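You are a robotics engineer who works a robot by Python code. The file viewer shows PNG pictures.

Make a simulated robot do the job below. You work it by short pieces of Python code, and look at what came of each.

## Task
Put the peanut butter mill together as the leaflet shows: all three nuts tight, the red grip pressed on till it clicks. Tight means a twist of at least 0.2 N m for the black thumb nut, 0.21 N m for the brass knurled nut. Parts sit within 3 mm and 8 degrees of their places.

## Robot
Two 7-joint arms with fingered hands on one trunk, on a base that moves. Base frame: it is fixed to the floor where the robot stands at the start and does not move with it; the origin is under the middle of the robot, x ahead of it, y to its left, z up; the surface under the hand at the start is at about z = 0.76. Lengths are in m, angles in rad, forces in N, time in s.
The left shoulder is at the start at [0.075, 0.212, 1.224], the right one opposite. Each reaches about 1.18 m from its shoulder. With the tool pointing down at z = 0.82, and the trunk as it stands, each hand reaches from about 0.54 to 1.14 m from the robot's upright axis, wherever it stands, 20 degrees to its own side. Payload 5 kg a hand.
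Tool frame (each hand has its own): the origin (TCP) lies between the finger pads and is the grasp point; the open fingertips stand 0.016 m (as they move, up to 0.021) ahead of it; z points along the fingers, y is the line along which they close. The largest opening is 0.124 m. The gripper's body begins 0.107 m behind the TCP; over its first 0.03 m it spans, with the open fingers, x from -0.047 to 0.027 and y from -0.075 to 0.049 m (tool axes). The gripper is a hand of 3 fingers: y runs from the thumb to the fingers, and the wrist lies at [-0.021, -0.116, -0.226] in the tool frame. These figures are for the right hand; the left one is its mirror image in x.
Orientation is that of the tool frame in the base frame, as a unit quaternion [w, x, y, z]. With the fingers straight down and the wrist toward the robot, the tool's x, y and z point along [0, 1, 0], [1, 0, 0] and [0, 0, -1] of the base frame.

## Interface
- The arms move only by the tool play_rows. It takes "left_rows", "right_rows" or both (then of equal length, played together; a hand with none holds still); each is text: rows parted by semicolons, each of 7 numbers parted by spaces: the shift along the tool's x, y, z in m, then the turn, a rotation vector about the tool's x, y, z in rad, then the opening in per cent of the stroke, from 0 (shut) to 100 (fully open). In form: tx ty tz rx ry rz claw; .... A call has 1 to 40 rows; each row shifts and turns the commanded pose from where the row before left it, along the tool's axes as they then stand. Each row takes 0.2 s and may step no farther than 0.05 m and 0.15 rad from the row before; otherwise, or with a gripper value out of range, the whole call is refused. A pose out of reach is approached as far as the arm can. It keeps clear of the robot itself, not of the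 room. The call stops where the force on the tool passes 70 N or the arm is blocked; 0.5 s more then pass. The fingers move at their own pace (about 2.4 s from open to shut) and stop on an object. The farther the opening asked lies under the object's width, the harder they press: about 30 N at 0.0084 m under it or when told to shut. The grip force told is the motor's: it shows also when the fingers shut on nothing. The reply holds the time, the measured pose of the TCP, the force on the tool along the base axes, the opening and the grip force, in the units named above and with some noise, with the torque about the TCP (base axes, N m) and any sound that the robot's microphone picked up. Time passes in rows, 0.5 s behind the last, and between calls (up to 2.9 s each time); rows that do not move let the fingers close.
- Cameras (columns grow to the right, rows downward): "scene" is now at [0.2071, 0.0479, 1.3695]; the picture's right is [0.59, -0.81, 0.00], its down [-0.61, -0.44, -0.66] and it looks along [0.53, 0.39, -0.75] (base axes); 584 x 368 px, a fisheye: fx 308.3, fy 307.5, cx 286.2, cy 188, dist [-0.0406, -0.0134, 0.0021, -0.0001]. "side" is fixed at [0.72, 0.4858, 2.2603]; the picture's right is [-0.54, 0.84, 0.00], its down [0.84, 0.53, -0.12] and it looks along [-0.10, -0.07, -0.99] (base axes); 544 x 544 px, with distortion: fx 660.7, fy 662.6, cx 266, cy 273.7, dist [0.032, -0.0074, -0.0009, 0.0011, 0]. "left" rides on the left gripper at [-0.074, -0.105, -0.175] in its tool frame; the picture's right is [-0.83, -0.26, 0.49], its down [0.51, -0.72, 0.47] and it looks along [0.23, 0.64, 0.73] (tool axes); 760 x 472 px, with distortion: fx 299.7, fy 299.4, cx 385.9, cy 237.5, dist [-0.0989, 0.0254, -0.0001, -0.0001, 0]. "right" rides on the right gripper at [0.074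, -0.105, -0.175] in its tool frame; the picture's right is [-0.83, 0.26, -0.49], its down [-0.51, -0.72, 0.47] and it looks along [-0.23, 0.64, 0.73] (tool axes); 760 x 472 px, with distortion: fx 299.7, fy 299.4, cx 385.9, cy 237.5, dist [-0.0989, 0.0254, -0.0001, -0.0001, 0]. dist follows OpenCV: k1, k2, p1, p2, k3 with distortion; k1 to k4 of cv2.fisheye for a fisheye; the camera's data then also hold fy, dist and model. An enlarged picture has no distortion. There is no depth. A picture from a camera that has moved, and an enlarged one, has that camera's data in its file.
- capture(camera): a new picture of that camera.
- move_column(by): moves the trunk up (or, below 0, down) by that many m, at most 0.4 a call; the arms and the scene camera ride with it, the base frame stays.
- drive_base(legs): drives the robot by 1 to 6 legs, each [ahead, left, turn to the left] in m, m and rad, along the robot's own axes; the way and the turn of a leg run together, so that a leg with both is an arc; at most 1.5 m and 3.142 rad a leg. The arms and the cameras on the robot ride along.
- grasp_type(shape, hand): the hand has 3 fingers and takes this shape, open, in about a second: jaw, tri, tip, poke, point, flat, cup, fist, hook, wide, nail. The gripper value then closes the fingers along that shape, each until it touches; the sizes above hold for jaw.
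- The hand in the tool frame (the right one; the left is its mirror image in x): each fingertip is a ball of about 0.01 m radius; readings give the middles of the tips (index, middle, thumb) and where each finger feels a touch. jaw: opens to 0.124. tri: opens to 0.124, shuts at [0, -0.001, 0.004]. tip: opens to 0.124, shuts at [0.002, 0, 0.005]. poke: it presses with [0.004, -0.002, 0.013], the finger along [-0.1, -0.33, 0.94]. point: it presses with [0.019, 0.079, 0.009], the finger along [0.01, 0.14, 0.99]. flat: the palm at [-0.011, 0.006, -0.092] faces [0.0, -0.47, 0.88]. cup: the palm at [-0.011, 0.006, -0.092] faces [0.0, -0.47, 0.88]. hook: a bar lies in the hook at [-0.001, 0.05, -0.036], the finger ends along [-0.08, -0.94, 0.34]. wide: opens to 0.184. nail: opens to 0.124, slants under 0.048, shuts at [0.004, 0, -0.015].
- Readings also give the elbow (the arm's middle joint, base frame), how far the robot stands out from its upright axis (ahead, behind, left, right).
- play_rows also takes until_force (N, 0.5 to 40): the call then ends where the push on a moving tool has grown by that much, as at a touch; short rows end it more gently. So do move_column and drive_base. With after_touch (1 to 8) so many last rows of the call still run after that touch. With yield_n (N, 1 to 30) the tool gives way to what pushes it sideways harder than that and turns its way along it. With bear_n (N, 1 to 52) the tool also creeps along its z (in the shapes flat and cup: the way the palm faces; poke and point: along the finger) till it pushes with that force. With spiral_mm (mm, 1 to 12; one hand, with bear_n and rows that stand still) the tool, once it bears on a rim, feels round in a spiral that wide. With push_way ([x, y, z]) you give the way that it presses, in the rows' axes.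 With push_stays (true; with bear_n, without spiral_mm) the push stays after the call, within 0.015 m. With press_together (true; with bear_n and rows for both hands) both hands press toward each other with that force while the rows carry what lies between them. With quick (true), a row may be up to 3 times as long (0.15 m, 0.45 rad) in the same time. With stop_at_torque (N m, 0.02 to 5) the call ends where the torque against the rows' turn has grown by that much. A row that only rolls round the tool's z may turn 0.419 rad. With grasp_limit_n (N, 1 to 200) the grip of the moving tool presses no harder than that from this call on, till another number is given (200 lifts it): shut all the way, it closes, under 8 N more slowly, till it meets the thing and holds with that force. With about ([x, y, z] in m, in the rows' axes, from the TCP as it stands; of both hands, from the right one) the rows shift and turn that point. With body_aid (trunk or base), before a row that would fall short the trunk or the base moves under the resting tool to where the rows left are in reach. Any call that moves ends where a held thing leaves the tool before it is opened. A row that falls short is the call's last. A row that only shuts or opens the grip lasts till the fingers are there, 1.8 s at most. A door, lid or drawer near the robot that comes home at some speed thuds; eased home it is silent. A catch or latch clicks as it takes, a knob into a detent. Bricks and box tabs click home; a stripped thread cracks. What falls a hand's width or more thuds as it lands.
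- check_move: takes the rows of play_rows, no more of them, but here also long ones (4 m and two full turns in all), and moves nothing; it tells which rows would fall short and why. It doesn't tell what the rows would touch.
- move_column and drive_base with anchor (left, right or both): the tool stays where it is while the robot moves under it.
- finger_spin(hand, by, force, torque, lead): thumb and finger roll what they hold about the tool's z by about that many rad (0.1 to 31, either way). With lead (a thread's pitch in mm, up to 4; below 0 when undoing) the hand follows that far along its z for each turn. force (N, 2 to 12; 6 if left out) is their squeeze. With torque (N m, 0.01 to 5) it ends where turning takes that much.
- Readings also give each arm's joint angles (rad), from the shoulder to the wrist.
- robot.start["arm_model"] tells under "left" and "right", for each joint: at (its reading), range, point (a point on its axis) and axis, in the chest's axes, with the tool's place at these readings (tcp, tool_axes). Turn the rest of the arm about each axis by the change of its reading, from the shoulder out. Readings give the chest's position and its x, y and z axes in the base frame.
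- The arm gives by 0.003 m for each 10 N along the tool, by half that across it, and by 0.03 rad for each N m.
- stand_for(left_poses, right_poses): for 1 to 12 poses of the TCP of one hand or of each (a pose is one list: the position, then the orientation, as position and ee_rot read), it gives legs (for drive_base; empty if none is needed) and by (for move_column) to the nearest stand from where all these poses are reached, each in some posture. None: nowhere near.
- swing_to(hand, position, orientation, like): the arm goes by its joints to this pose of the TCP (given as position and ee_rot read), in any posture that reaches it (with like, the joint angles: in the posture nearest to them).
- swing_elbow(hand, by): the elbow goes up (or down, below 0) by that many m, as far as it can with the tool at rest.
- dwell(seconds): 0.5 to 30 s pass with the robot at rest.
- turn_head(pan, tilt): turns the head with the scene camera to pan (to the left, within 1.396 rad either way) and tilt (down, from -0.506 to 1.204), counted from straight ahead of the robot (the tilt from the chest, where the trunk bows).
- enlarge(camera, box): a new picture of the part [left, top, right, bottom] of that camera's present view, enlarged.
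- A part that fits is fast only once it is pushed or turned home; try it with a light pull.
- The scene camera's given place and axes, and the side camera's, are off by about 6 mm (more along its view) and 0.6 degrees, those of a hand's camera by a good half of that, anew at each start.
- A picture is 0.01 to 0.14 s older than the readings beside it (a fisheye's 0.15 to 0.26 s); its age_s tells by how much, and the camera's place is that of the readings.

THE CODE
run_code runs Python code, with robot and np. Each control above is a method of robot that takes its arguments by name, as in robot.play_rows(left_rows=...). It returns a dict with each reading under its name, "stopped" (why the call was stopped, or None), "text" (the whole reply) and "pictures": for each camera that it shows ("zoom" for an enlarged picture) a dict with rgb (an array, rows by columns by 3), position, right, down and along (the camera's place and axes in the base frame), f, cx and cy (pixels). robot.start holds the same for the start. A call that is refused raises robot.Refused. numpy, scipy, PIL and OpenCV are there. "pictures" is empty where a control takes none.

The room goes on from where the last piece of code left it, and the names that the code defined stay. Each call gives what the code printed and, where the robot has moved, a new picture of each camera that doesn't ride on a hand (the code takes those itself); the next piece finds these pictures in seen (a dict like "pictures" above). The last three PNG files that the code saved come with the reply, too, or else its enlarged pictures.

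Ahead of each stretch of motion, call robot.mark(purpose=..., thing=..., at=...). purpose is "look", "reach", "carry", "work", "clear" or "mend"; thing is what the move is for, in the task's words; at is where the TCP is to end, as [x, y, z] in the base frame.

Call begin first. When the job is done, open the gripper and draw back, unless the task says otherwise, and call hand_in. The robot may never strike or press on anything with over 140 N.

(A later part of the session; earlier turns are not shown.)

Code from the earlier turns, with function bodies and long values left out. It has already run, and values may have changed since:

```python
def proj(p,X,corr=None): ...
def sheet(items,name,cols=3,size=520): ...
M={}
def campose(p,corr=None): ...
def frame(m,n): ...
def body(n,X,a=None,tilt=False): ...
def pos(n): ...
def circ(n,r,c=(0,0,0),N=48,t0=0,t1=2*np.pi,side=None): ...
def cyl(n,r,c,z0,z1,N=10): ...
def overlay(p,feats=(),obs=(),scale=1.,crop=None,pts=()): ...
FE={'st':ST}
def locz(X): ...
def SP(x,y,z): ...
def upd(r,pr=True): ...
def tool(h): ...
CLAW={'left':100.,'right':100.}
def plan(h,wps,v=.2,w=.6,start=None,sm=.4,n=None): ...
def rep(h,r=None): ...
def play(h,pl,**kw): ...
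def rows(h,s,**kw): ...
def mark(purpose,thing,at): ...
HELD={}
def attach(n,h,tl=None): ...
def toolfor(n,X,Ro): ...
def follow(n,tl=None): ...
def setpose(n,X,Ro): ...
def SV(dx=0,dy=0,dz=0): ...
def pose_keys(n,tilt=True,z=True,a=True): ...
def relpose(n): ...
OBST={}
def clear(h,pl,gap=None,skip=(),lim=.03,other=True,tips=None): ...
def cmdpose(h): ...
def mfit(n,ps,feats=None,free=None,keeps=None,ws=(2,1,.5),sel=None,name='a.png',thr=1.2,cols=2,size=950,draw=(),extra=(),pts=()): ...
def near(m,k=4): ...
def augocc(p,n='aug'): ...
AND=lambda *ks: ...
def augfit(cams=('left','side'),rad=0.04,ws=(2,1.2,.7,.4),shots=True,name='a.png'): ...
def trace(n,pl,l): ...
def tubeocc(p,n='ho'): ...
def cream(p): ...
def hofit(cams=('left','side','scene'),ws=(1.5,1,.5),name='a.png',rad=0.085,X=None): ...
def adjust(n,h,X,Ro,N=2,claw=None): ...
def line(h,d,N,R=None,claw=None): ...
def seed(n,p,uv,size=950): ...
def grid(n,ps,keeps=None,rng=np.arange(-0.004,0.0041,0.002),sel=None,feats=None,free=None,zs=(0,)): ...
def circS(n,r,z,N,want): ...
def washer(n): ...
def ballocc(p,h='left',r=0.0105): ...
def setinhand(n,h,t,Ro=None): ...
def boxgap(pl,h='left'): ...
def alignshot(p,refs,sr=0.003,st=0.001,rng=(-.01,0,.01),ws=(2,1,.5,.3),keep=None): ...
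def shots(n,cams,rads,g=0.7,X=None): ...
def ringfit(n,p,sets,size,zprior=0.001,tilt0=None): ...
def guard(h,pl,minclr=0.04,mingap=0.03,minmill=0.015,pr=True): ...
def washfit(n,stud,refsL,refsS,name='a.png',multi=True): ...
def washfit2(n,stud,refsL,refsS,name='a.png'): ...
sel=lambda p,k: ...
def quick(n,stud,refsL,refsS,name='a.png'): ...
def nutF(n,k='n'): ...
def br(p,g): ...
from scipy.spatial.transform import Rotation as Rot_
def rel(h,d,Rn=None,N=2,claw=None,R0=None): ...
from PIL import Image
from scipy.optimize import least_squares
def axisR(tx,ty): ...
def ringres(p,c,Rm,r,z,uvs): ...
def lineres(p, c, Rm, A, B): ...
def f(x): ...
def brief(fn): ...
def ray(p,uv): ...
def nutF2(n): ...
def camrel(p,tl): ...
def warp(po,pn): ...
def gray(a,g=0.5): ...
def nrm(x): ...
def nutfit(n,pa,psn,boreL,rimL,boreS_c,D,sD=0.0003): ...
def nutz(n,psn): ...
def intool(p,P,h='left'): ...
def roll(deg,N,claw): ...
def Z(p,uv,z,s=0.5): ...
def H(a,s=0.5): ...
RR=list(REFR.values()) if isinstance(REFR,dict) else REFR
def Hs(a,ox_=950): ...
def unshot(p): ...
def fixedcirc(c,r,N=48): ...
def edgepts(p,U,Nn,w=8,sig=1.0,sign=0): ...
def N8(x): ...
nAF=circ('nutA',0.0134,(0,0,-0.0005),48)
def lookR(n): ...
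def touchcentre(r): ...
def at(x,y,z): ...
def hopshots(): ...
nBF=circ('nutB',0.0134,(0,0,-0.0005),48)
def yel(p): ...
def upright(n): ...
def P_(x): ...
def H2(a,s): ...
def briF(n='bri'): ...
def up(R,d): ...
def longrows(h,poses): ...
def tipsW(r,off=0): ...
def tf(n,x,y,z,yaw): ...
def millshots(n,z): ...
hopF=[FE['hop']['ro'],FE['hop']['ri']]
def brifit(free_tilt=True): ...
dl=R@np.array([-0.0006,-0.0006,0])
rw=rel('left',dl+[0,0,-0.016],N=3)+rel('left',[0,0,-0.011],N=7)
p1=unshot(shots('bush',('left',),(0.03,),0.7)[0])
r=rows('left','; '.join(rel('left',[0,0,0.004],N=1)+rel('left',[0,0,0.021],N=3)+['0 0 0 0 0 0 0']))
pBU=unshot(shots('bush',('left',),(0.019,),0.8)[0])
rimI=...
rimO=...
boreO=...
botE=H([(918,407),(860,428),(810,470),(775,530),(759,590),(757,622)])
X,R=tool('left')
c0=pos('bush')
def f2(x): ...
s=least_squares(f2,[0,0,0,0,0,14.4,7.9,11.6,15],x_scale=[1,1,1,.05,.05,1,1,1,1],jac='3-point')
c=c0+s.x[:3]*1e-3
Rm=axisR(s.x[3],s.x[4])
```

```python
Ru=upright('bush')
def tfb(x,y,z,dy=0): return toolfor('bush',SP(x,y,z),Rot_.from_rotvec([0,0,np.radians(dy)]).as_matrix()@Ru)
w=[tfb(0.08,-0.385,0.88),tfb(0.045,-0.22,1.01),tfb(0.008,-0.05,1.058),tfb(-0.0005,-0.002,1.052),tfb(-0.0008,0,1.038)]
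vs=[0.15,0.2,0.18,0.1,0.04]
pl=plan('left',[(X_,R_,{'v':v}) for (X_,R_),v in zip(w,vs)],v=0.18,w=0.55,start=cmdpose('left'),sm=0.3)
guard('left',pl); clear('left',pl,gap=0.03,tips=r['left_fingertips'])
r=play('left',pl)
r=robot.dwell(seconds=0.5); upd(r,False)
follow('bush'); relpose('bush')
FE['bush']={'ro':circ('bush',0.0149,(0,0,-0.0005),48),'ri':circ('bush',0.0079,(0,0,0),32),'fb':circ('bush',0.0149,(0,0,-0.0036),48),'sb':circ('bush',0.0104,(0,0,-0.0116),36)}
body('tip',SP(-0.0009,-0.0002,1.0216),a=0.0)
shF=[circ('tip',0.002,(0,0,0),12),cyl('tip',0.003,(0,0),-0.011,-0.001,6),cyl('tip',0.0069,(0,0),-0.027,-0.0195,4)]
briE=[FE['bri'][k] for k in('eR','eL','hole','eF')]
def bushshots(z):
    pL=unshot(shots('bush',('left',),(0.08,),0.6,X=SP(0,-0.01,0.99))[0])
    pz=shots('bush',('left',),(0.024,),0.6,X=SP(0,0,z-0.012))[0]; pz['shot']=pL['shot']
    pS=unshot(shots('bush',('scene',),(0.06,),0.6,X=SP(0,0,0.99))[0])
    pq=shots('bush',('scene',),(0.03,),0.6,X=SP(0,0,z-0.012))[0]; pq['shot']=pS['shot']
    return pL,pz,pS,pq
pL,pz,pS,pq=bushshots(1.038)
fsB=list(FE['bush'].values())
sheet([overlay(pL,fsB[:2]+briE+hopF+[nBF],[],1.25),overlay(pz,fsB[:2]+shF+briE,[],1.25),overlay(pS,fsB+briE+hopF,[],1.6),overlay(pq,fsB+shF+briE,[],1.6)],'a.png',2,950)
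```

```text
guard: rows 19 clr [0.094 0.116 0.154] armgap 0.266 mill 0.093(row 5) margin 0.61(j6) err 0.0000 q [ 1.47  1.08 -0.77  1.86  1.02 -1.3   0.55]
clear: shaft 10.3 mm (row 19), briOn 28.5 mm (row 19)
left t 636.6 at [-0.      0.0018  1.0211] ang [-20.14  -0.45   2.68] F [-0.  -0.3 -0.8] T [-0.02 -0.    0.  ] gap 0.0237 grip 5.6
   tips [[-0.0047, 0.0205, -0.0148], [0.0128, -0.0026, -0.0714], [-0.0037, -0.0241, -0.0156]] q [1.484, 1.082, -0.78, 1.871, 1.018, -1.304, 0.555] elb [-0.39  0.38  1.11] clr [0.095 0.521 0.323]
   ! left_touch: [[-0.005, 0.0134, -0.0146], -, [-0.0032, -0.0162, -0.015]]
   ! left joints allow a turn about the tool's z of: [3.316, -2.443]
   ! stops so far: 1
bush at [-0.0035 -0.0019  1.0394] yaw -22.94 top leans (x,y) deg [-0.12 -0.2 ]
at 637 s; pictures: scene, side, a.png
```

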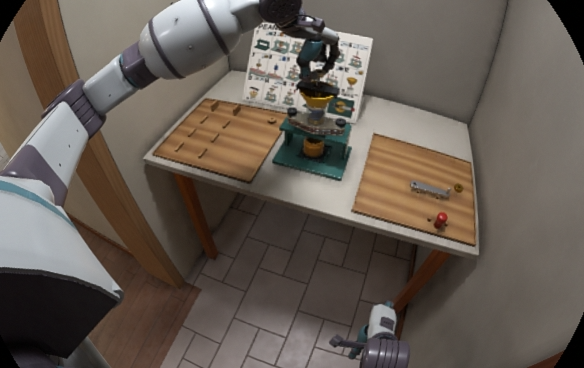

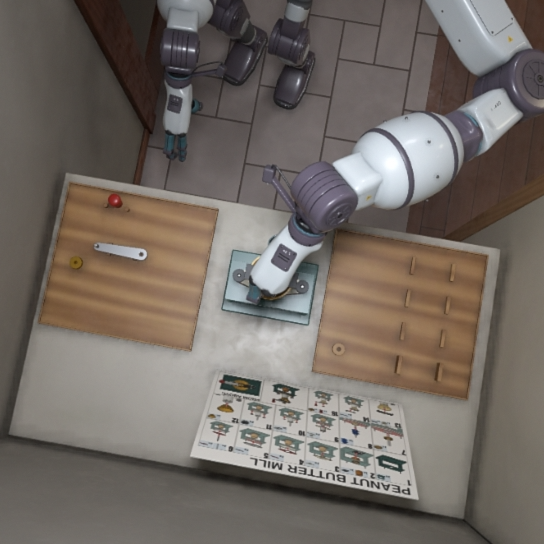

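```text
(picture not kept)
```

```python
def bushfit(pL,pz,pS,pq,D=None,tilt=False,name='a.png'):
    alignshot(pL,[FE['bri']['eR'],FE['bri']['eL'],FE['bri']['eF'],nBF,nAF]+RR[1:3]+hopF[:1],0.003,0.003)
    alignshot(pS,[FE['bri']['eR'],FE['bri']['eL'],FE['bri']['fB'],nAF,nBF],0.001,0.0005,rng=(0,),ws=(1,0.6,0.5))
    X,R=tool('left'); R1_,C1=campose(pz); R0_,C0=campose(unshot(pz))
    t=HELD['bush'][2]; P=C1+R1_@R0_.T@(X+R@t-C0)
    setpose('bush',P,R1_@R0_.T@R@HELD['bush'][1]); print('by hand camera:',end=' '); relpose('bush')
    c=proj(pq,(pos('bush')-[0,0,0.015])[None])[0]; ox,oy=int(c[0]-65),int(c[1]-80)
    sheet([overlay(pz,fsB[:2]+shF+briE,[],1.25),overlay(pq,fsB+shF+briE,[],5.5,[ox,oy,ox+130,oy+170])],name,2,950)
bushfit(pL,pz,pS,pq)
```

```text
align left support 92 of 221 [-7.6  2.2  2.5  0.1 -2.3  2.3] res 1.89
align scene support 93 of 183 [-0.6 -0.1  0.6  0.  -0.1 -0.5] res 1.44
by hand camera: bush at [-0.0018 -0.0029  1.0382] yaw -22.88 top leans (x,y) deg [ 0.27 -0.46]
at 637 s; pictures: a.png
```

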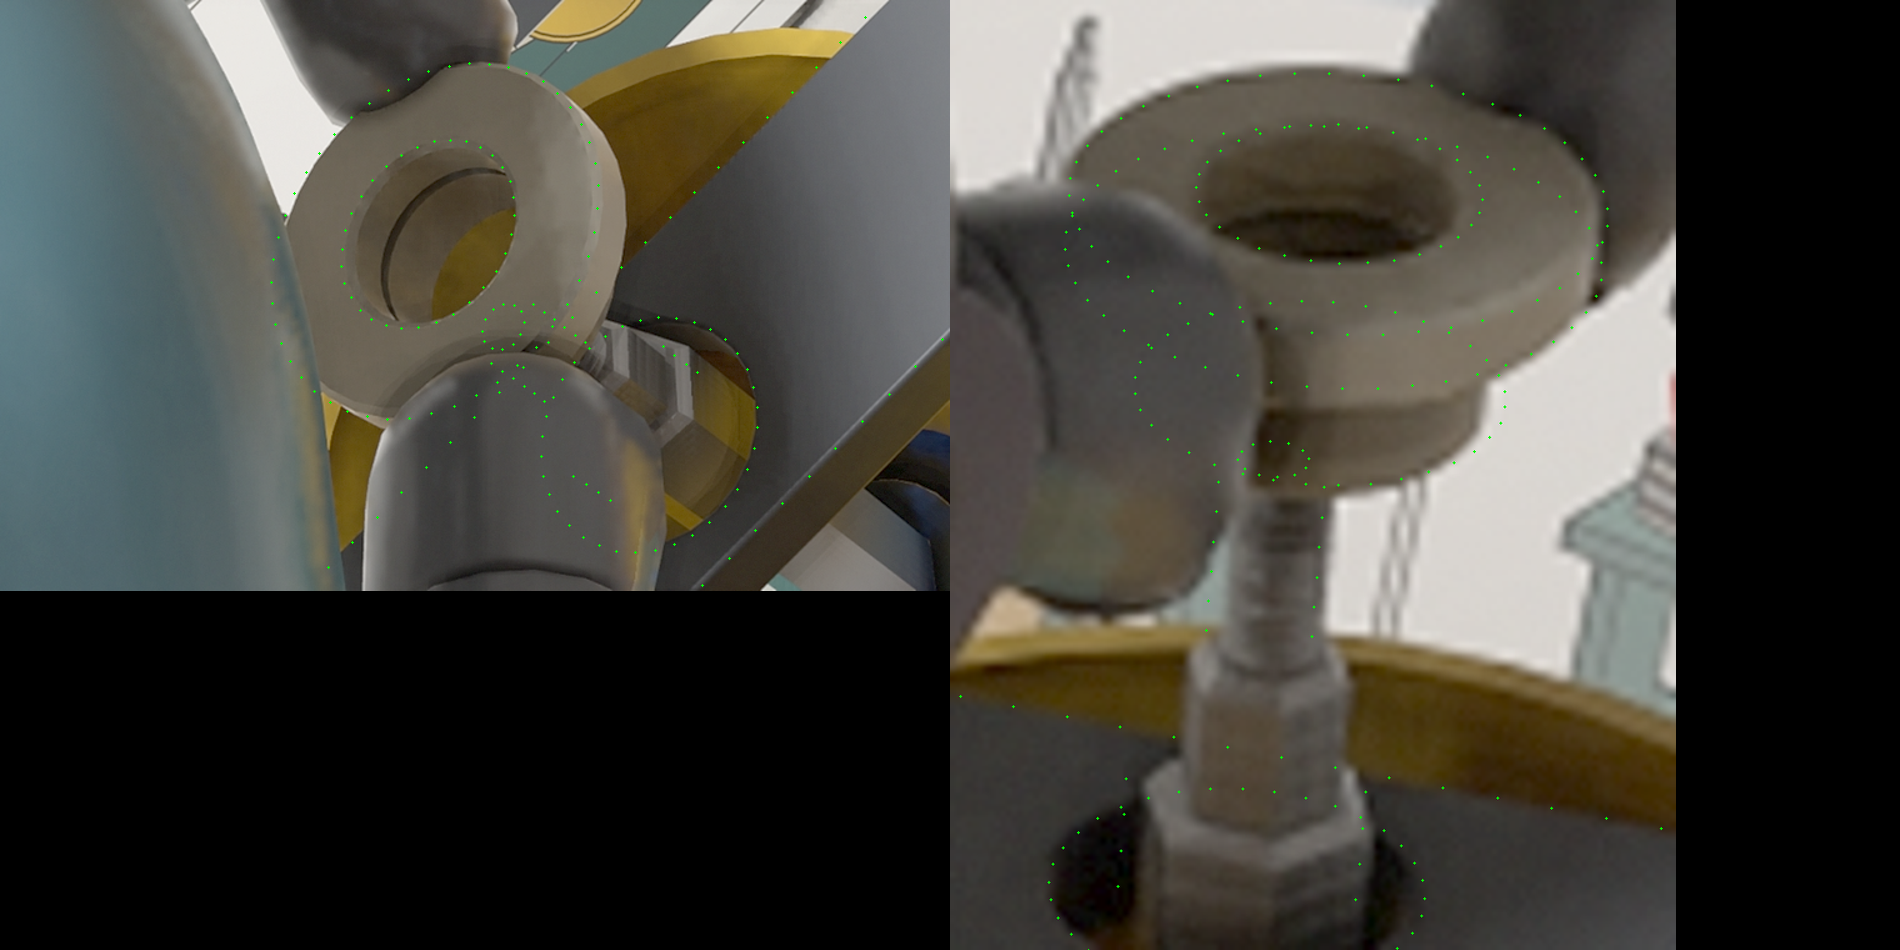

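```python
print(HELD.keys() if isinstance(HELD,dict) else HELD)
print(tool('left'))
print(cmdpose('left'))
print(pos('bush'))
print(CLAW)
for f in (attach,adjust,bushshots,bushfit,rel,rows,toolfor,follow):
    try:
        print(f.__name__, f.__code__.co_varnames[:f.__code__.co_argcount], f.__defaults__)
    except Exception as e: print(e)
```

```text
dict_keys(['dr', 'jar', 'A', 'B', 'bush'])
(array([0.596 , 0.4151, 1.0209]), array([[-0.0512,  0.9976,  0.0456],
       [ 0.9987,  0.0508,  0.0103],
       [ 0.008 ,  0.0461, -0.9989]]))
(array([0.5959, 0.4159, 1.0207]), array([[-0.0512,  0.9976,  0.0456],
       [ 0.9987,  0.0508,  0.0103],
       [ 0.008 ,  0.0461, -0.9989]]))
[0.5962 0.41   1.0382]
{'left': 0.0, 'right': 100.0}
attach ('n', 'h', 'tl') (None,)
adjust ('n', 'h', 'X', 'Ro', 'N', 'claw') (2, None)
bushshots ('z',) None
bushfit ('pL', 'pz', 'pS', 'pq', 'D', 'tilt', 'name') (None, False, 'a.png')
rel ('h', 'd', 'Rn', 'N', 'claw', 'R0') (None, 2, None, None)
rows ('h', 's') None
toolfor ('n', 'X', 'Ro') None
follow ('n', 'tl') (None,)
at 637 s; pictures: scene, side
```

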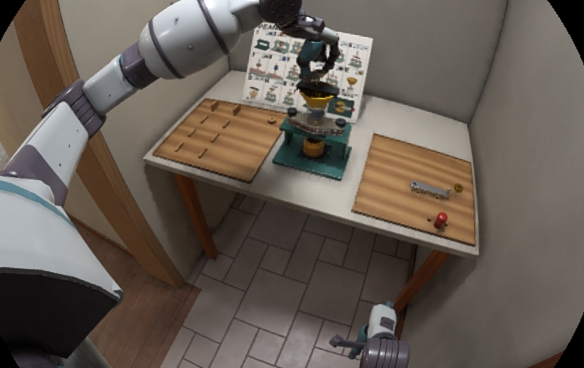

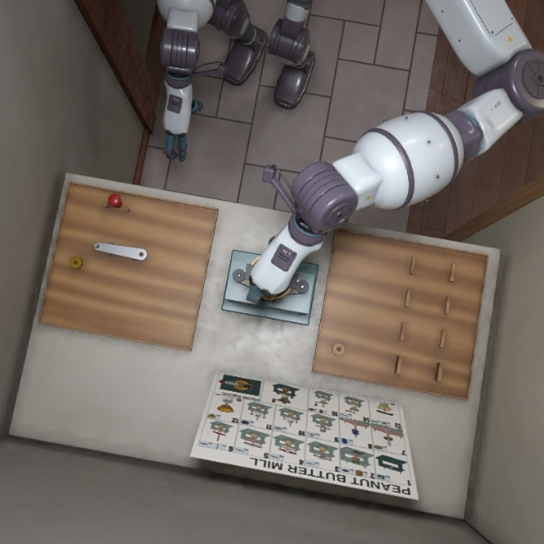

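```python
from PIL import Image
a=robot.enlarge(camera='side',box=[308,319,368,379])['pictures']['zoom']
Image.fromarray(a['rgb']).save('a.png')
b=robot.enlarge(camera='side',box=[185,365,425,505])['pictures']['zoom']
Image.fromarray(b['rgb']).rotate(180).save('b.png')
print(a['rgb'].shape,b['rgb'].shape)
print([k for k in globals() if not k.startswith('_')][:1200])
```

```text
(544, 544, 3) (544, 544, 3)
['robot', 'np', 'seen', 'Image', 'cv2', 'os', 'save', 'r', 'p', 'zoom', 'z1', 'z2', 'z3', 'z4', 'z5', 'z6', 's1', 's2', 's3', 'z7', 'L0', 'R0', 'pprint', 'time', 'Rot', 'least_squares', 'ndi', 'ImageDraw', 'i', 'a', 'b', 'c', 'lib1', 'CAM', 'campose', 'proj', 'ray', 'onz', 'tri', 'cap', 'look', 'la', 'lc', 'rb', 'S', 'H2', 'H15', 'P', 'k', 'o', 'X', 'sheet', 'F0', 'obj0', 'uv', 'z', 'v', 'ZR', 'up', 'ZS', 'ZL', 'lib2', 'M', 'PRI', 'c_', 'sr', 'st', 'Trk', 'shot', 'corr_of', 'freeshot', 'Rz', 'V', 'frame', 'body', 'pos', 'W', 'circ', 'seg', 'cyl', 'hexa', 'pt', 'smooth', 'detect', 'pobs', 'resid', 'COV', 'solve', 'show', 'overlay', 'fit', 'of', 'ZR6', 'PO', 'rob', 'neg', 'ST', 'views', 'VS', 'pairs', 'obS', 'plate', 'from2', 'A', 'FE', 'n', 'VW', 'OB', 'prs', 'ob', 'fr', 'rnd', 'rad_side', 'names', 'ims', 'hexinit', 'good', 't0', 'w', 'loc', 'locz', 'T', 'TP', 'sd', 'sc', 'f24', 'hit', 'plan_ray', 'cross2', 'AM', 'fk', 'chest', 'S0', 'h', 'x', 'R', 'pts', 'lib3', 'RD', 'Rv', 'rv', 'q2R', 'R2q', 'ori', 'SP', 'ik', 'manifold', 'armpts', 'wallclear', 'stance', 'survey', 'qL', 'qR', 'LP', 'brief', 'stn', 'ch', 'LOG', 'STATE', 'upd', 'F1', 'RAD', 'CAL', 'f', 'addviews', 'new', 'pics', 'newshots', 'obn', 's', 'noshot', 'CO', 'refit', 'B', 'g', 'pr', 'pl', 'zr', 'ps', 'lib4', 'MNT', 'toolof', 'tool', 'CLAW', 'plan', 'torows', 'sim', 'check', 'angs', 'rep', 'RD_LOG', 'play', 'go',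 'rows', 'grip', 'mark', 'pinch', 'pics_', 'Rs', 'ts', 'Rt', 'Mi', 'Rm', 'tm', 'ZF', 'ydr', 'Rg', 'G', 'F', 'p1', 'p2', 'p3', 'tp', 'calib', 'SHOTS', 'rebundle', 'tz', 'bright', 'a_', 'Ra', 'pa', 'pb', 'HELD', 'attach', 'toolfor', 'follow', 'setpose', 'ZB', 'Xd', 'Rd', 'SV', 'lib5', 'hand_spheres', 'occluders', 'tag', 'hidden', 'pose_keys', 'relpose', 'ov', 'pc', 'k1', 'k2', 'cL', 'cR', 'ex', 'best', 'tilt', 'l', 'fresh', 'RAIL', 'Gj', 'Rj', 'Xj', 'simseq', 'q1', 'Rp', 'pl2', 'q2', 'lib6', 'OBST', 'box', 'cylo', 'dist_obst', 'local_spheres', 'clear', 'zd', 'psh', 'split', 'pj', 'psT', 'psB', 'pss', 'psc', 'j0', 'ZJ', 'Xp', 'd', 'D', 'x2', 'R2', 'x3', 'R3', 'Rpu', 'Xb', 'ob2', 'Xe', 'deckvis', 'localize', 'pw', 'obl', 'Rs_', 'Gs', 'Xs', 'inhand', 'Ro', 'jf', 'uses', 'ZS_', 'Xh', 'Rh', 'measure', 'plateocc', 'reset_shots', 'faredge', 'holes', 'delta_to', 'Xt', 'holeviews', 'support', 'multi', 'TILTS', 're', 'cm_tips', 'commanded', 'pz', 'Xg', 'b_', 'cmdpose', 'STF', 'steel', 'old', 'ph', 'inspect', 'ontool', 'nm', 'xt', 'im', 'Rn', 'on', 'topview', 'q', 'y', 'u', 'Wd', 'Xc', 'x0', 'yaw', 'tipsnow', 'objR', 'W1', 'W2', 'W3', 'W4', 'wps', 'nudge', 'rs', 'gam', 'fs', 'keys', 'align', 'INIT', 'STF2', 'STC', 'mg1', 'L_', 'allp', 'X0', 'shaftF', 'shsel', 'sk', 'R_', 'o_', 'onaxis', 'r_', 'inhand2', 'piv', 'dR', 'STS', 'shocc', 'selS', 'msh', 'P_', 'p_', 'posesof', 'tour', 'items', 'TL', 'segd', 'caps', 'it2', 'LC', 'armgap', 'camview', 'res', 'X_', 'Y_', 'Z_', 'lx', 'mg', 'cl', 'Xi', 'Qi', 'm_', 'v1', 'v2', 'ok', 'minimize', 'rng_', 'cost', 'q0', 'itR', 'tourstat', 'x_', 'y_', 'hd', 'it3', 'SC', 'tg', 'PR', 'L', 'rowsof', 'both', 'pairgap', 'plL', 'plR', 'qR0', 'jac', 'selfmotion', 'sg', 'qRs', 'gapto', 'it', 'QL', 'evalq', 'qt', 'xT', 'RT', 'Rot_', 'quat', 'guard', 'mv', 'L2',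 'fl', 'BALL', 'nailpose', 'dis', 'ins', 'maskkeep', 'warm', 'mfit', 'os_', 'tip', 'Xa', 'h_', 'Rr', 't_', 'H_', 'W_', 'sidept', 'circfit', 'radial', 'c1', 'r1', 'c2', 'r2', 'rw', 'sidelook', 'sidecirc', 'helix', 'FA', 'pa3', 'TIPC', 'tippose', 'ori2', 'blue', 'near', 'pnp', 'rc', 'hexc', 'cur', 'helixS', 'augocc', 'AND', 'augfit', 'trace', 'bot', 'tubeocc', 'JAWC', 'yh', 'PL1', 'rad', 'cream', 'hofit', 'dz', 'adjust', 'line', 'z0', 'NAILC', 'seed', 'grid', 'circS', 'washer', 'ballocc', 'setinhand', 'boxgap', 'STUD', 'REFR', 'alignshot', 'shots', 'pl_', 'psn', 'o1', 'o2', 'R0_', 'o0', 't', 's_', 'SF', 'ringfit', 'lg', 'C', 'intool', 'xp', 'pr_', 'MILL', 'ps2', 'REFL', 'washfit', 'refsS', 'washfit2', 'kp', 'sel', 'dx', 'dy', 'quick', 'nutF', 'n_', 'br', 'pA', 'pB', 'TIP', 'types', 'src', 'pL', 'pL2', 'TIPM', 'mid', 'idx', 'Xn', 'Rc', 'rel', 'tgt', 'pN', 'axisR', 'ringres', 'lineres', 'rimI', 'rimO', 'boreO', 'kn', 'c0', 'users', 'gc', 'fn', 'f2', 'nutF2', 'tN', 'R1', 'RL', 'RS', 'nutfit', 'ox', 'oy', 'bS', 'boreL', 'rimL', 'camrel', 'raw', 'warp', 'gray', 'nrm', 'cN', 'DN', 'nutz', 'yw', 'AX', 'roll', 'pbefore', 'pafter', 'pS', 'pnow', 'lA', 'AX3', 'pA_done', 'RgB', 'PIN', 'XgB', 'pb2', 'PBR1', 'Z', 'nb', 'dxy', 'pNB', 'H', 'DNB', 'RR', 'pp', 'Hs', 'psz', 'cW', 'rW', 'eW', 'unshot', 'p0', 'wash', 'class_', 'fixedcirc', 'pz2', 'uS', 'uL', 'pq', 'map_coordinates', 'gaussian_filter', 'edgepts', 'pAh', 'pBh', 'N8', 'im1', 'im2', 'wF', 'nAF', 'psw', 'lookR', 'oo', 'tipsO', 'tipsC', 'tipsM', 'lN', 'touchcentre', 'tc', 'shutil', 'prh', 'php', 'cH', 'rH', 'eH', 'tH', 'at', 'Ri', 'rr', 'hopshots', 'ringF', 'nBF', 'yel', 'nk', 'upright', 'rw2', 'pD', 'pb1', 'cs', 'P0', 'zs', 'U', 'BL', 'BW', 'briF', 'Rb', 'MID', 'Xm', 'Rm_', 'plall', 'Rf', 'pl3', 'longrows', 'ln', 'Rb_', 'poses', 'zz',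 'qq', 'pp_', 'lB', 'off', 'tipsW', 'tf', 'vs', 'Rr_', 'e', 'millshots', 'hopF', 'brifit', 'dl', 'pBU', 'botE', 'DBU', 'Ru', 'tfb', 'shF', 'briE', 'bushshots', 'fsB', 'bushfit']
at 637 s; pictures: a.png, b.png
```

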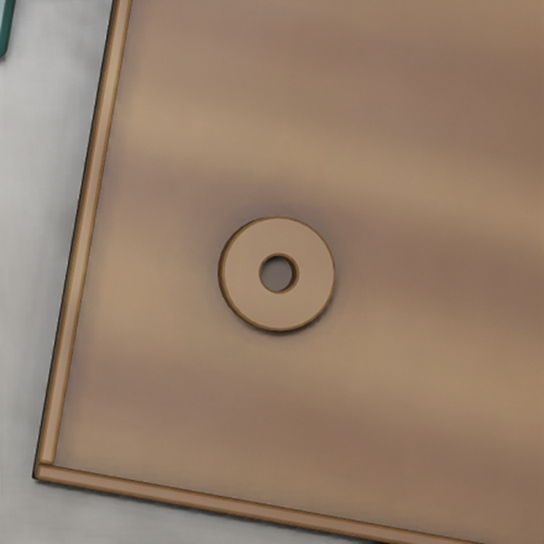

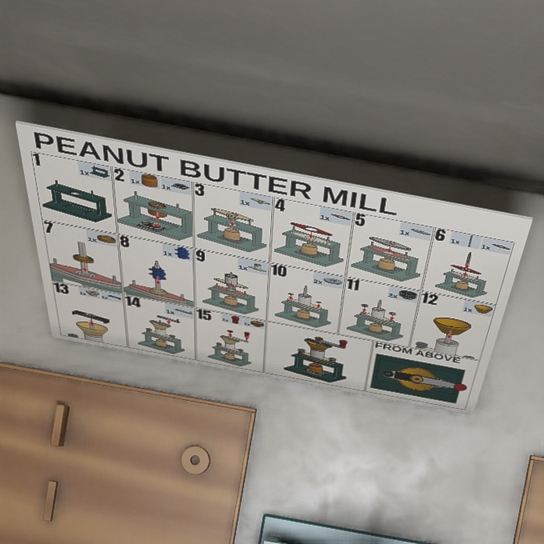

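```python
attach('bush','left')
print(HELD['bush'])
print(locz(pos('bush')))
Xt=SP(-0.0007,-0.0006,1.030)
try:
    print(Xt)
    rw,Rn=adjust('bush','left',Xt,frame('bush')[1] if isinstance(frame('bush'),tuple) else None,2)
    print(rw)
except Exception as e:
    import traceback; traceback.print_exc()
print(frame('bush'))
```

```text
('left', array([[-0.0486,  0.9988,  0.002 ],
       [ 0.9974,  0.0484,  0.0533],
       [ 0.0532,  0.0046, -0.9986]]), array([-0.005 ,  0.0006, -0.0173]))
[-0.0018 -0.0029  1.0382]
[0.5963 0.4126 1.03  ]
Traceback (most recent call last):
  File "code350", line 7, in <module>
    rw,Rn=adjust('bush','left',Xt,frame('bush')[1] if isinstance(frame('bush'),tuple) else None,2)
                                                                 ~~~~~^^^^^^^^
TypeError: frame() missing 1 required positional argument: 'n'
Traceback (most recent call last):
  File "code350", line 11, in <module>
    print(frame('bush'))
          ~~~~~^^^^^^^^
TypeError: frame() missing 1 required positional argument: 'n'
at 637 s; pictures: none, as the robot has not moved
```

```python
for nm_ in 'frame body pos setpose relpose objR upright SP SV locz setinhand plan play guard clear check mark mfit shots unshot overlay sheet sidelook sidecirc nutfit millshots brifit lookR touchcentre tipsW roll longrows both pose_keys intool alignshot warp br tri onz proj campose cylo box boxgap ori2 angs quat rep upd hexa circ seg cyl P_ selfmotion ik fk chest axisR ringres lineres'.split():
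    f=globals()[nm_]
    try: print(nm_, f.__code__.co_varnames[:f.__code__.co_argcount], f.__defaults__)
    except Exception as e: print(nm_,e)
brief(adjust); brief(bushshots); brief(bushfit)
```

```text
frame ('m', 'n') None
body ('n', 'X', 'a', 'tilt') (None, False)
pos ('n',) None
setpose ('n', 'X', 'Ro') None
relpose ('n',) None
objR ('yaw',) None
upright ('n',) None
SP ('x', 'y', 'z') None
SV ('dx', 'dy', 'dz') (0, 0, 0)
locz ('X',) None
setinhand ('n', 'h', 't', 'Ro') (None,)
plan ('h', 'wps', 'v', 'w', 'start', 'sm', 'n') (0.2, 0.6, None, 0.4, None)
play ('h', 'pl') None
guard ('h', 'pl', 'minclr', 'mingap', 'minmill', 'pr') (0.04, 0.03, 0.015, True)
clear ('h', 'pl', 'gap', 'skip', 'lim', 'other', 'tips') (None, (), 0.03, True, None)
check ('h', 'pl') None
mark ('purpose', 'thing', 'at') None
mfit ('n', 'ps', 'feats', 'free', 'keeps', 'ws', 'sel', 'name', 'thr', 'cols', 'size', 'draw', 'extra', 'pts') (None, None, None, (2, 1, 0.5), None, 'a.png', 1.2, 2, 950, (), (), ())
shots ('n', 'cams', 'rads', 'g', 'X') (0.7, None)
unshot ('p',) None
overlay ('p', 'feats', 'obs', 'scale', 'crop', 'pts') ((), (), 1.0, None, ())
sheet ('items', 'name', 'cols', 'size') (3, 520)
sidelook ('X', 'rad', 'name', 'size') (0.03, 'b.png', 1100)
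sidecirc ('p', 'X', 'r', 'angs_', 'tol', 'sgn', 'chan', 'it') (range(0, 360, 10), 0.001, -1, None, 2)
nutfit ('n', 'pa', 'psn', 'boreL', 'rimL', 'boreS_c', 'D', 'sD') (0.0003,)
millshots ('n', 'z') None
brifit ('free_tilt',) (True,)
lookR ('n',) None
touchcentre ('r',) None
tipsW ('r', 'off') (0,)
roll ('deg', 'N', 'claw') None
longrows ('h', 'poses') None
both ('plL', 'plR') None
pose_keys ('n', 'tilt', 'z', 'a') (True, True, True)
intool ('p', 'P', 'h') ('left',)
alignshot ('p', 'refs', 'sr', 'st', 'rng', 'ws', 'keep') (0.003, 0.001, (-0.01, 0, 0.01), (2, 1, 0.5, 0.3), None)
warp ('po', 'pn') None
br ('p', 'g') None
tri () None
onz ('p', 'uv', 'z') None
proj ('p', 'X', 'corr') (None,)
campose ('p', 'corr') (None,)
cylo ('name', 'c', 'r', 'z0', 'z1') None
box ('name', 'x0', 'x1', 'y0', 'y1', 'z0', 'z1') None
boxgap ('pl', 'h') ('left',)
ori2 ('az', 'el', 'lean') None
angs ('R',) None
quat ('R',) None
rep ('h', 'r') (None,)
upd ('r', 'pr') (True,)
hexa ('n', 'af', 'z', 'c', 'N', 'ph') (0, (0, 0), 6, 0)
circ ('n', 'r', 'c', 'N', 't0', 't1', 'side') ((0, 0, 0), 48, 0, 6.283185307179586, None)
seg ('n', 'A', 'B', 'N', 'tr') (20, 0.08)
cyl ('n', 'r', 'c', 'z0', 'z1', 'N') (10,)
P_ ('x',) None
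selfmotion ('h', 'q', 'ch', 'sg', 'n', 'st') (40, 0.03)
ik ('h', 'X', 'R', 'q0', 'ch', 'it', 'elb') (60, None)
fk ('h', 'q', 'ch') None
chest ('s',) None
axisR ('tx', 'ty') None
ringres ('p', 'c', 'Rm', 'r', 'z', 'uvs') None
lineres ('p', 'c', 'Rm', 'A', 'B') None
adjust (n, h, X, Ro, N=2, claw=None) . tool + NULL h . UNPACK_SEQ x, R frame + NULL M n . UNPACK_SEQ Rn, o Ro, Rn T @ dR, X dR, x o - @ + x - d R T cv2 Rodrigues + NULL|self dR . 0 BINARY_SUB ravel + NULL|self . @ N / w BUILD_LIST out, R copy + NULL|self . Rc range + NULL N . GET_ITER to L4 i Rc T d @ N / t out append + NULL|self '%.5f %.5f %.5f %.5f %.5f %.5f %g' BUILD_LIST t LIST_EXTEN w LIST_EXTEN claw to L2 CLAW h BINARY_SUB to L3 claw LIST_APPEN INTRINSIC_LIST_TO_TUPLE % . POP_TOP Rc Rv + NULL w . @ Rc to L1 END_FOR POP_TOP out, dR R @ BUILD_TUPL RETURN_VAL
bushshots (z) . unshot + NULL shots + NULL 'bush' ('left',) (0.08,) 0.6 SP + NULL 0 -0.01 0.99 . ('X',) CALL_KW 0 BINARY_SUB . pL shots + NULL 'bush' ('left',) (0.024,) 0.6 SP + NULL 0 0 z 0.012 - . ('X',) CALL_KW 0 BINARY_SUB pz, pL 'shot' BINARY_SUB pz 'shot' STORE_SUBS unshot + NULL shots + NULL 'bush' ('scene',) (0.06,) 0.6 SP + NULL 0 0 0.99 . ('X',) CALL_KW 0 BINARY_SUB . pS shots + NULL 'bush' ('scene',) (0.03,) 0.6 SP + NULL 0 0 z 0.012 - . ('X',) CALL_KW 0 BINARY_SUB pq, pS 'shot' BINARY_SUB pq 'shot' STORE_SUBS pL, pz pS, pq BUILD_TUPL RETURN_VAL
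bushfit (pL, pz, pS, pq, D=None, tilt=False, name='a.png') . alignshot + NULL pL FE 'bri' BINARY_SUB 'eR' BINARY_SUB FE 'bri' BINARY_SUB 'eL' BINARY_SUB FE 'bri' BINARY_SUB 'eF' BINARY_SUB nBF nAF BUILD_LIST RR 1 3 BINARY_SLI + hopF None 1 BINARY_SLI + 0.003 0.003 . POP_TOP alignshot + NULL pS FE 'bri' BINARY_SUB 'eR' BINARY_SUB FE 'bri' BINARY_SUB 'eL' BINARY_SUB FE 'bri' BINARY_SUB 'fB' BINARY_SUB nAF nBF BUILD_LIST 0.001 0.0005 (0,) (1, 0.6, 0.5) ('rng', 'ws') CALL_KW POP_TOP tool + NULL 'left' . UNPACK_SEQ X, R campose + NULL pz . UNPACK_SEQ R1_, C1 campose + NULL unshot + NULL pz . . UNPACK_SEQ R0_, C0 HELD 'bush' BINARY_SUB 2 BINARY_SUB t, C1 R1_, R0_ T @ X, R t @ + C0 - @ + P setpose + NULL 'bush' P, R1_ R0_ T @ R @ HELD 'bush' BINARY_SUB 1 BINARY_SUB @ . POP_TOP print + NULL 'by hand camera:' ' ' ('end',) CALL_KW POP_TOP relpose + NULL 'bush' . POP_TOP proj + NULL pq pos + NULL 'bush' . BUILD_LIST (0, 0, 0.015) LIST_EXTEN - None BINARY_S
at 637 s; pictures: none, as the robot has not moved
```

```python
Rb0,_=frame(M,'bush')
print(Rb0)
yb=np.degrees(np.arctan2(Rb0[1,0],Rb0[0,0]))
rw,Rn=adjust('bush','left',SP(-0.0007,-0.0006,1.035),Rb0,1)
rw2=rel('left',np.array([0,0,-0.017]),None,2,R0=Rn)
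print(rw,rw2)
s=';'.join(rw+rw2+['0 0 0 0 0 0 0']*2)
r=rows('left',s,until_force=2.5)
follow('bush'); relpose('bush')
pL,pz,pS,pq=bushshots(1.018); bushfit(pL,pz,pS,pq)
```

```text
[[ 1.     -0.0027  0.0076]
 [ 0.0027  1.     -0.0056]
 [-0.0075  0.0056  1.    ]]
['0.00250 0.00014 0.00318 0.00000 0.00000 0.00000 0'] ['-0.00007 -0.00039 0.00849 0.00000 0.00000 0.00000 0', '-0.00007 -0.00039 0.00849 0.00000 0.00000 0.00000 0']
left t 638.5 at [0.0003 0.0039 1.0013] ang [-20.12  -0.42   2.59] F [-0.4 -0.7 -0.7] T [-0.01 -0.03  0.01] gap 0.0237 grip 6.7
   tips [[-0.0047, 0.0205, -0.0148], [0.0128, -0.0026, -0.0714], [-0.0037, -0.0241, -0.0156]] q [1.452, 1.087, -0.784, 1.873, 1.0, -1.271, 0.559] elb [-0.4   0.38  1.1 ] clr [0.095 0.522 0.311]
   ! left_mean force: [-0.08, 0.11, -0.01]
   ! left_touch: [[-0.0042, 0.0145, -0.0146], -, [-0.0034, -0.0158, -0.0158]]
   ! right_mean force: [0.11, -0.33, 0.01]
   ! left joints allow a turn about the tool's z of: [3.316, -2.443]
   ! stops so far: 1
bush at [-0.0016 -0.0008  1.0185] yaw -22.89 top leans (x,y) deg [ 0.33 -0.45]
align left support 84 of 184 [-3.4  1.9 -3.6 -0.6 -0.5  0.7] res 1.22
align scene support 78 of 165 [-0.6 -0.1  0.2 -0.  -0.1 -0.4] res 1.56
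by hand camera: bush at [-0.0012 -0.0006  1.018 ] yaw -22.70 top leans (x,y) deg [ 0.54 -0.34]
at 639 s; pictures: scene, side, a.png
```

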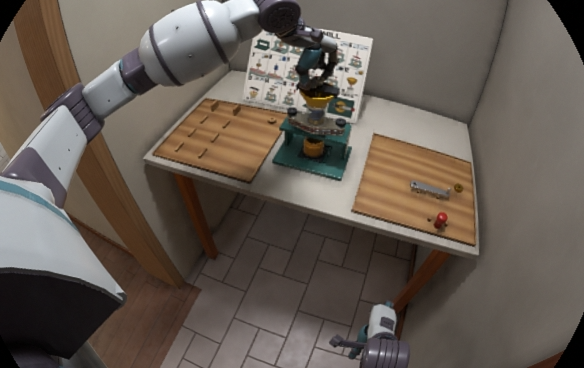

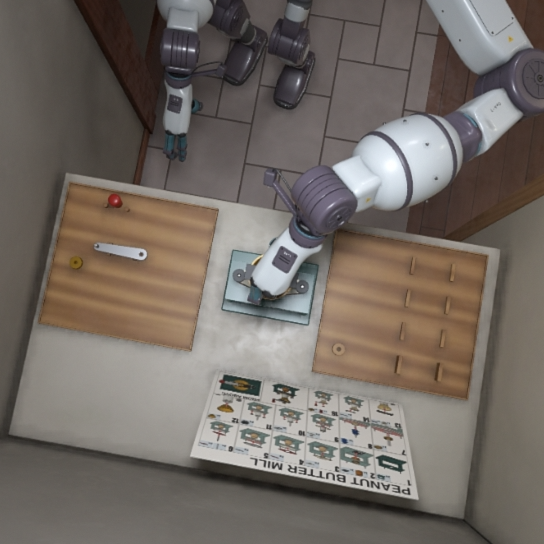

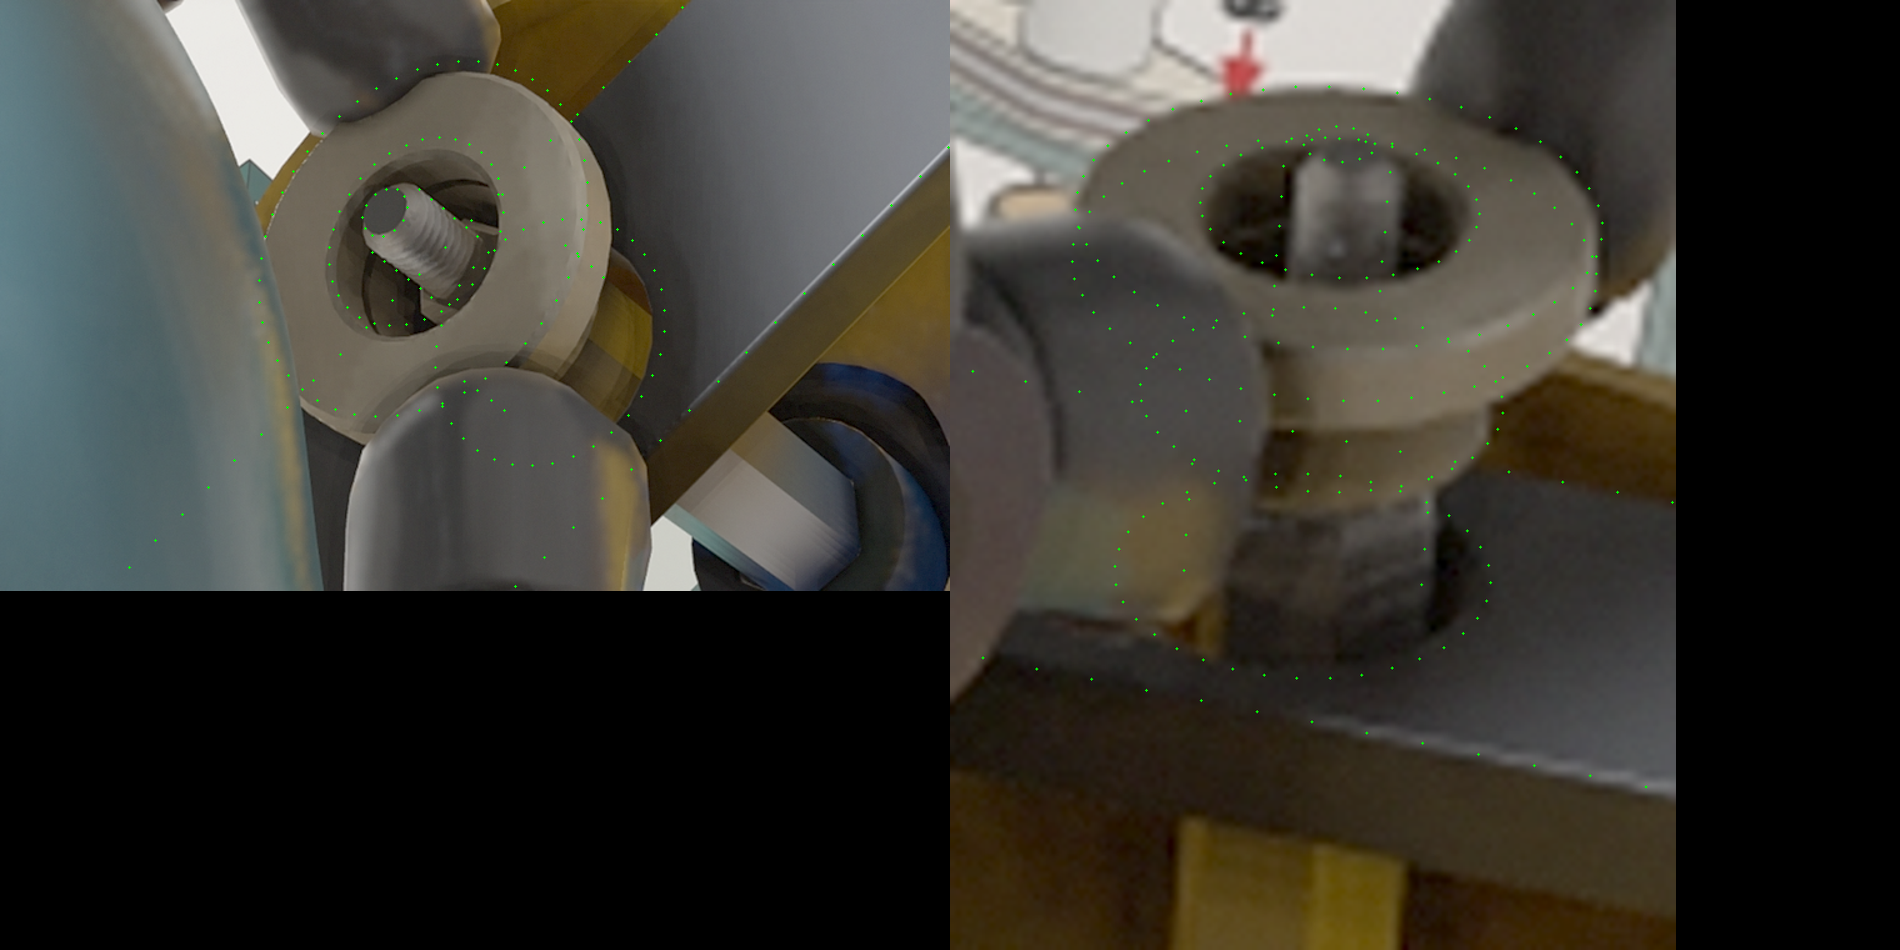

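```python
mark('carry','bush',SP(0.001,0.004,0.985))
rw=rel('left',SV(0.0005,0.0001,-0.004),None,1)+rel('left',SV(0,0,-0.016),None,4)
r=rows('left',';'.join(rw),until_force=2.5)
follow('bush'); relpose('bush')
```

```text
left t 640.0 at [0.0009 0.0043 0.9898] ang [-20.12  -0.52   2.5 ] F [ 0.7 -0.5  0.7] T [ 0.01 -0.01  0.02] gap 0.0237 grip 6.0
   tips [[-0.0047, 0.0205, -0.0148], [0.0128, -0.0026, -0.0714], [-0.0041, -0.0235, -0.0174]] q [1.435, 1.087, -0.785, 1.868, 0.99, -1.257, 0.56] elb [-0.4   0.38  1.1 ] clr [0.096 0.523 0.305]
   ! left_touch: [[-0.0047, 0.0139, -0.015], -, [-0.0026, -0.0156, -0.0157]]
   ! left joints allow a turn about the tool's z of: [3.316, -2.443]
   ! stops so far: 1
   ! stopped in row 5 (left hand): the force on the tool changed by as much as was asked; the commanded pose now lies on the row's line, as far along as the tool got
bush at [-0.001  -0.0005  1.0071] yaw -22.88 top leans (x,y) deg [ 0.38 -0.57]
at 640 s; pictures: scene, side
```

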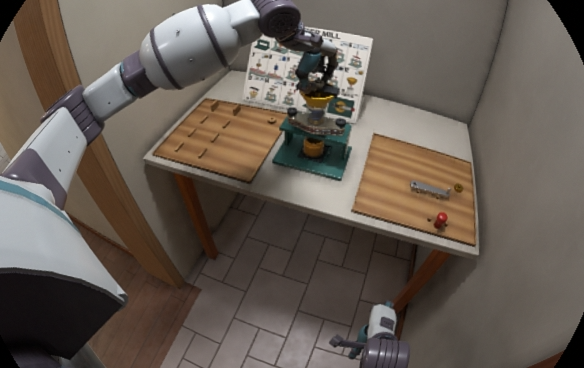

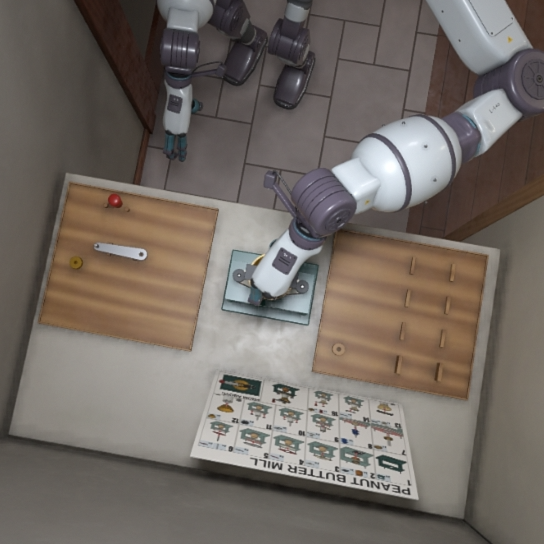

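```python
pL,pz,pS,pq=bushshots(1.007); bushfit(pL,pz,pS,pq)
sheet([Image.fromarray(br(pz,0.6)) if isinstance(br(pz,0.6),np.ndarray) else br(pz,0.6)],'b.png',1,1200) if False else None
print(type(br(pz,0.6)))
```

```text
align left support 89 of 188 [-4.2  0.5  2.6 -0.  -2.2  0.9] res 1.52
align scene support 74 of 151 [-0.4 -0.1  0.4  0.  -0.1 -0.4] res 1.41
by hand camera: bush at [ 0.0002 -0.0014  1.0072] yaw -22.88 top leans (x,y) deg [ 0.57 -0.78]
<class 'dict'>
at 640 s; pictures: a.png
```

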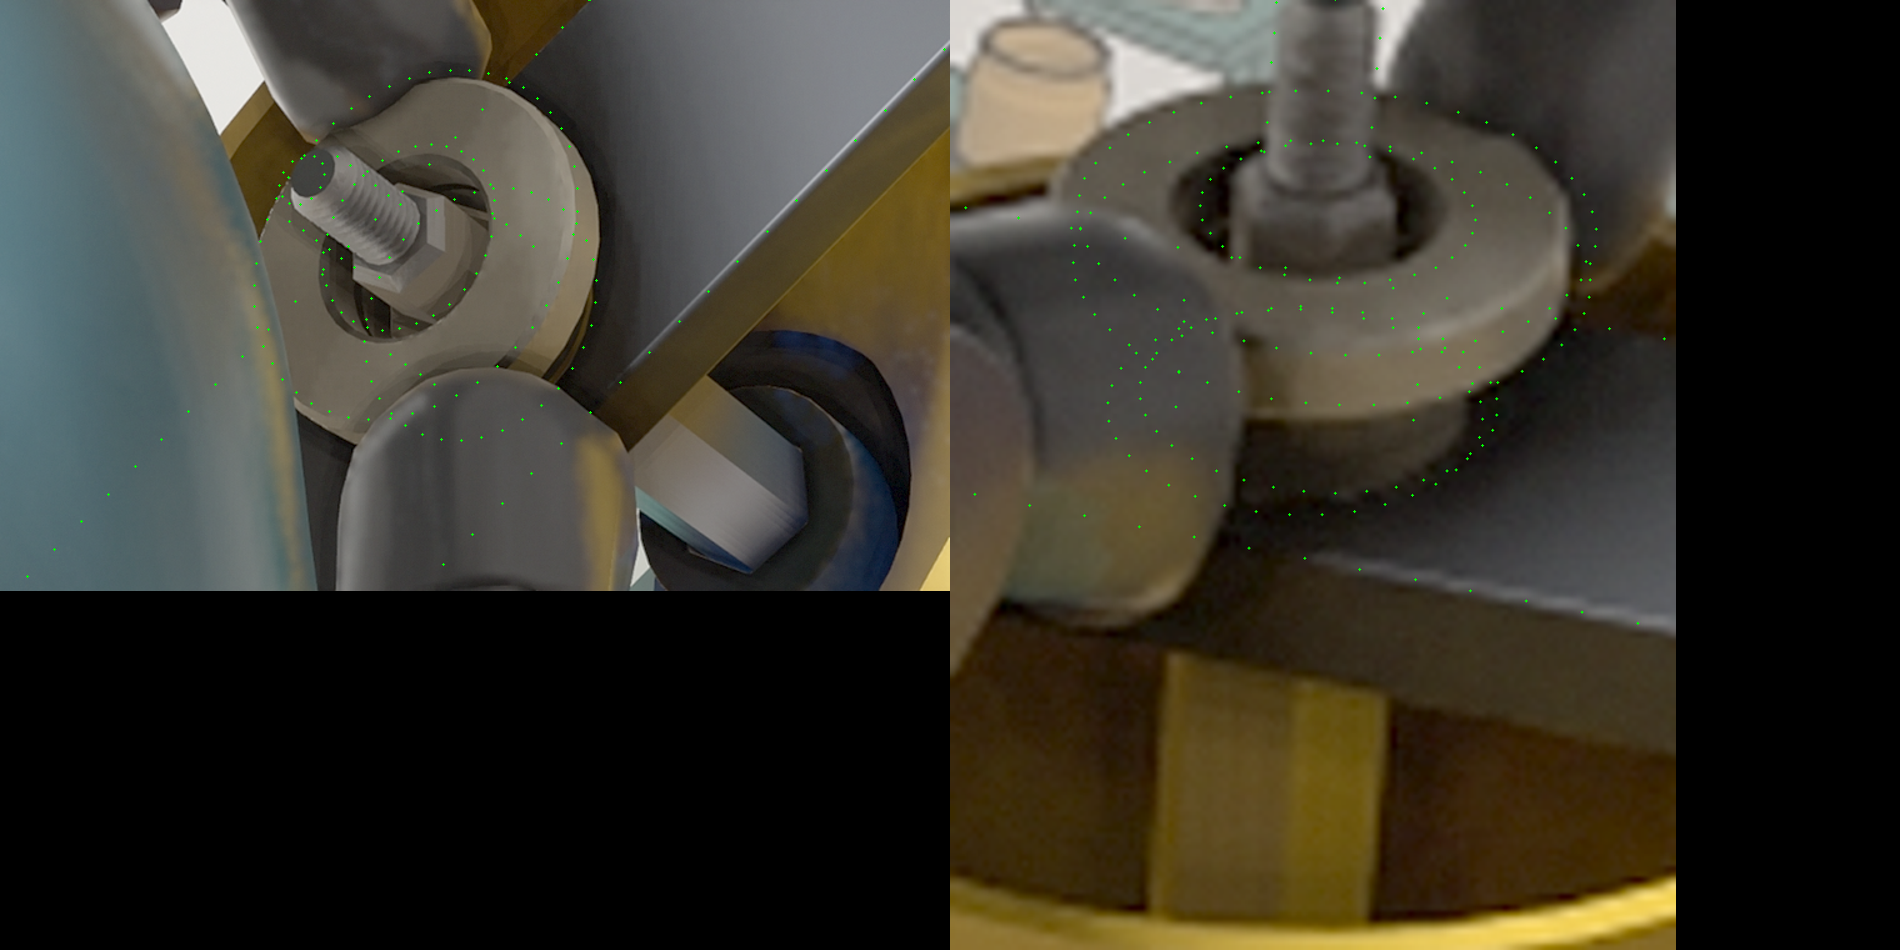

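```python
r=robot.dwell(seconds=0.6); upd(r); rep('left',r)
pq2=shots('bush',('scene',),(0.03,),0.35,X=SP(0,0,0.995))[0]
pz2=shots('bush',('left',),(0.022,),0.35,X=SP(0,0,0.995))[0]
sheet([overlay(pq2,[],scale=1.0),overlay(pz2,[],scale=1.0)],'a.png',2,950)
print(pq2['rgb'].shape,pz2['rgb'].shape)
print(locz(campose(pz2)[1]))
```

```text
t: 640.6
left_position: [0.5952, 0.4188, 0.9906]
left_ee_rot: [0.014, 0.688, 0.725, 0.02]
left_contact_force: [-0.2, 0.2, -0.1]
left_mean force: [0.5, 0.0, 0.4]
left_ft_torque: [0.02, -0.03, -0.01]
left_finger_gap: 0.0237
left_grasp_force: 5.7
left_shape: nail
left_fingertips: [[-0.0047, 0.0205, -0.0148], [0.0128, -0.0026, -0.0714], [-0.0034, -0.024, -0.0154]]
left_touch: [[-0.0049, 0.0133, -0.0155], -, [-0.0035, -0.0157, -0.0155]]
left_joint angles: [1.435, 1.089, -0.785, 1.869, 0.991, -1.255, 0.559]
left_elbow: [0.0784, 0.6059, 1.0998]
right_position: [0.3527, 0.0025, 0.5725]
right_ee_rot: [-0.037, 0.629, 0.777, 0.016]
right_contact_force: [-0.6, 0.2, -0.4]
right_mean force: [-0.5, -0.25, 0.09]
right_ft_torque: [0.02, -0.03, -0.01]
right_finger_gap: 0.1239
right_grasp_force: 0.0
right_shape: jaw
right_fingertips: [[0.0091, 0.0714, 0.0051], [-0.0162, 0.0721, 0.0054], [-0.0001, -0.0728, 0.0023]]
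right_joint angles: [0.185, 0.051, -0.389, 2.054, -0.199, -1.131, 0.344]
right_elbow: [-0.131, -0.2778, 0.7557]
trunk travel left (down, up): [-0.418, 0.146]
robot x, y, heading: [-0.1234, -0.0494, 0.139]
stands out: [0.846, 0.265, 0.718, 0.301]
chest position: [-0.0655, -0.0434, 1.2316]
chest axes: [[0.8711, 0.1186, -0.4766], [-0.1349, 0.9909, 0.0], [0.4723, 0.0643, 0.8791]]
head pan, tilt: [0.627, 0.853]
stops so far: 1
left t 640.6 at [-0.0002  0.0066  0.9903] ang [-20.05  -0.52   2.64] F [-0.1  0.3 -0.1] T [ 0.01 -0.04 -0.01] gap 0.0237 grip 5.7
   tips [[-0.0047, 0.0205, -0.0148], [0.0128, -0.0026, -0.0714], [-0.0034, -0.024, -0.0154]] q [1.435, 1.089, -0.785, 1.869, 0.991, -1.255, 0.559] elb [-0.4   0.38  1.1 ] clr [0.095 0.524 0.305]
   ! left_mean force: [0.5, 0.0, 0.4]
   ! left_touch: [[-0.0049, 0.0133, -0.0155], -, [-0.0035, -0.0157, -0.0155]]
   ! right_mean force: [-0.5, -0.25, 0.09]
   ! stops so far: 1
(584, 584, 3) (473, 760, 3)
[-0.1327 -0.021   1.1598]
at 641 s; pictures: scene, side, a.png
```

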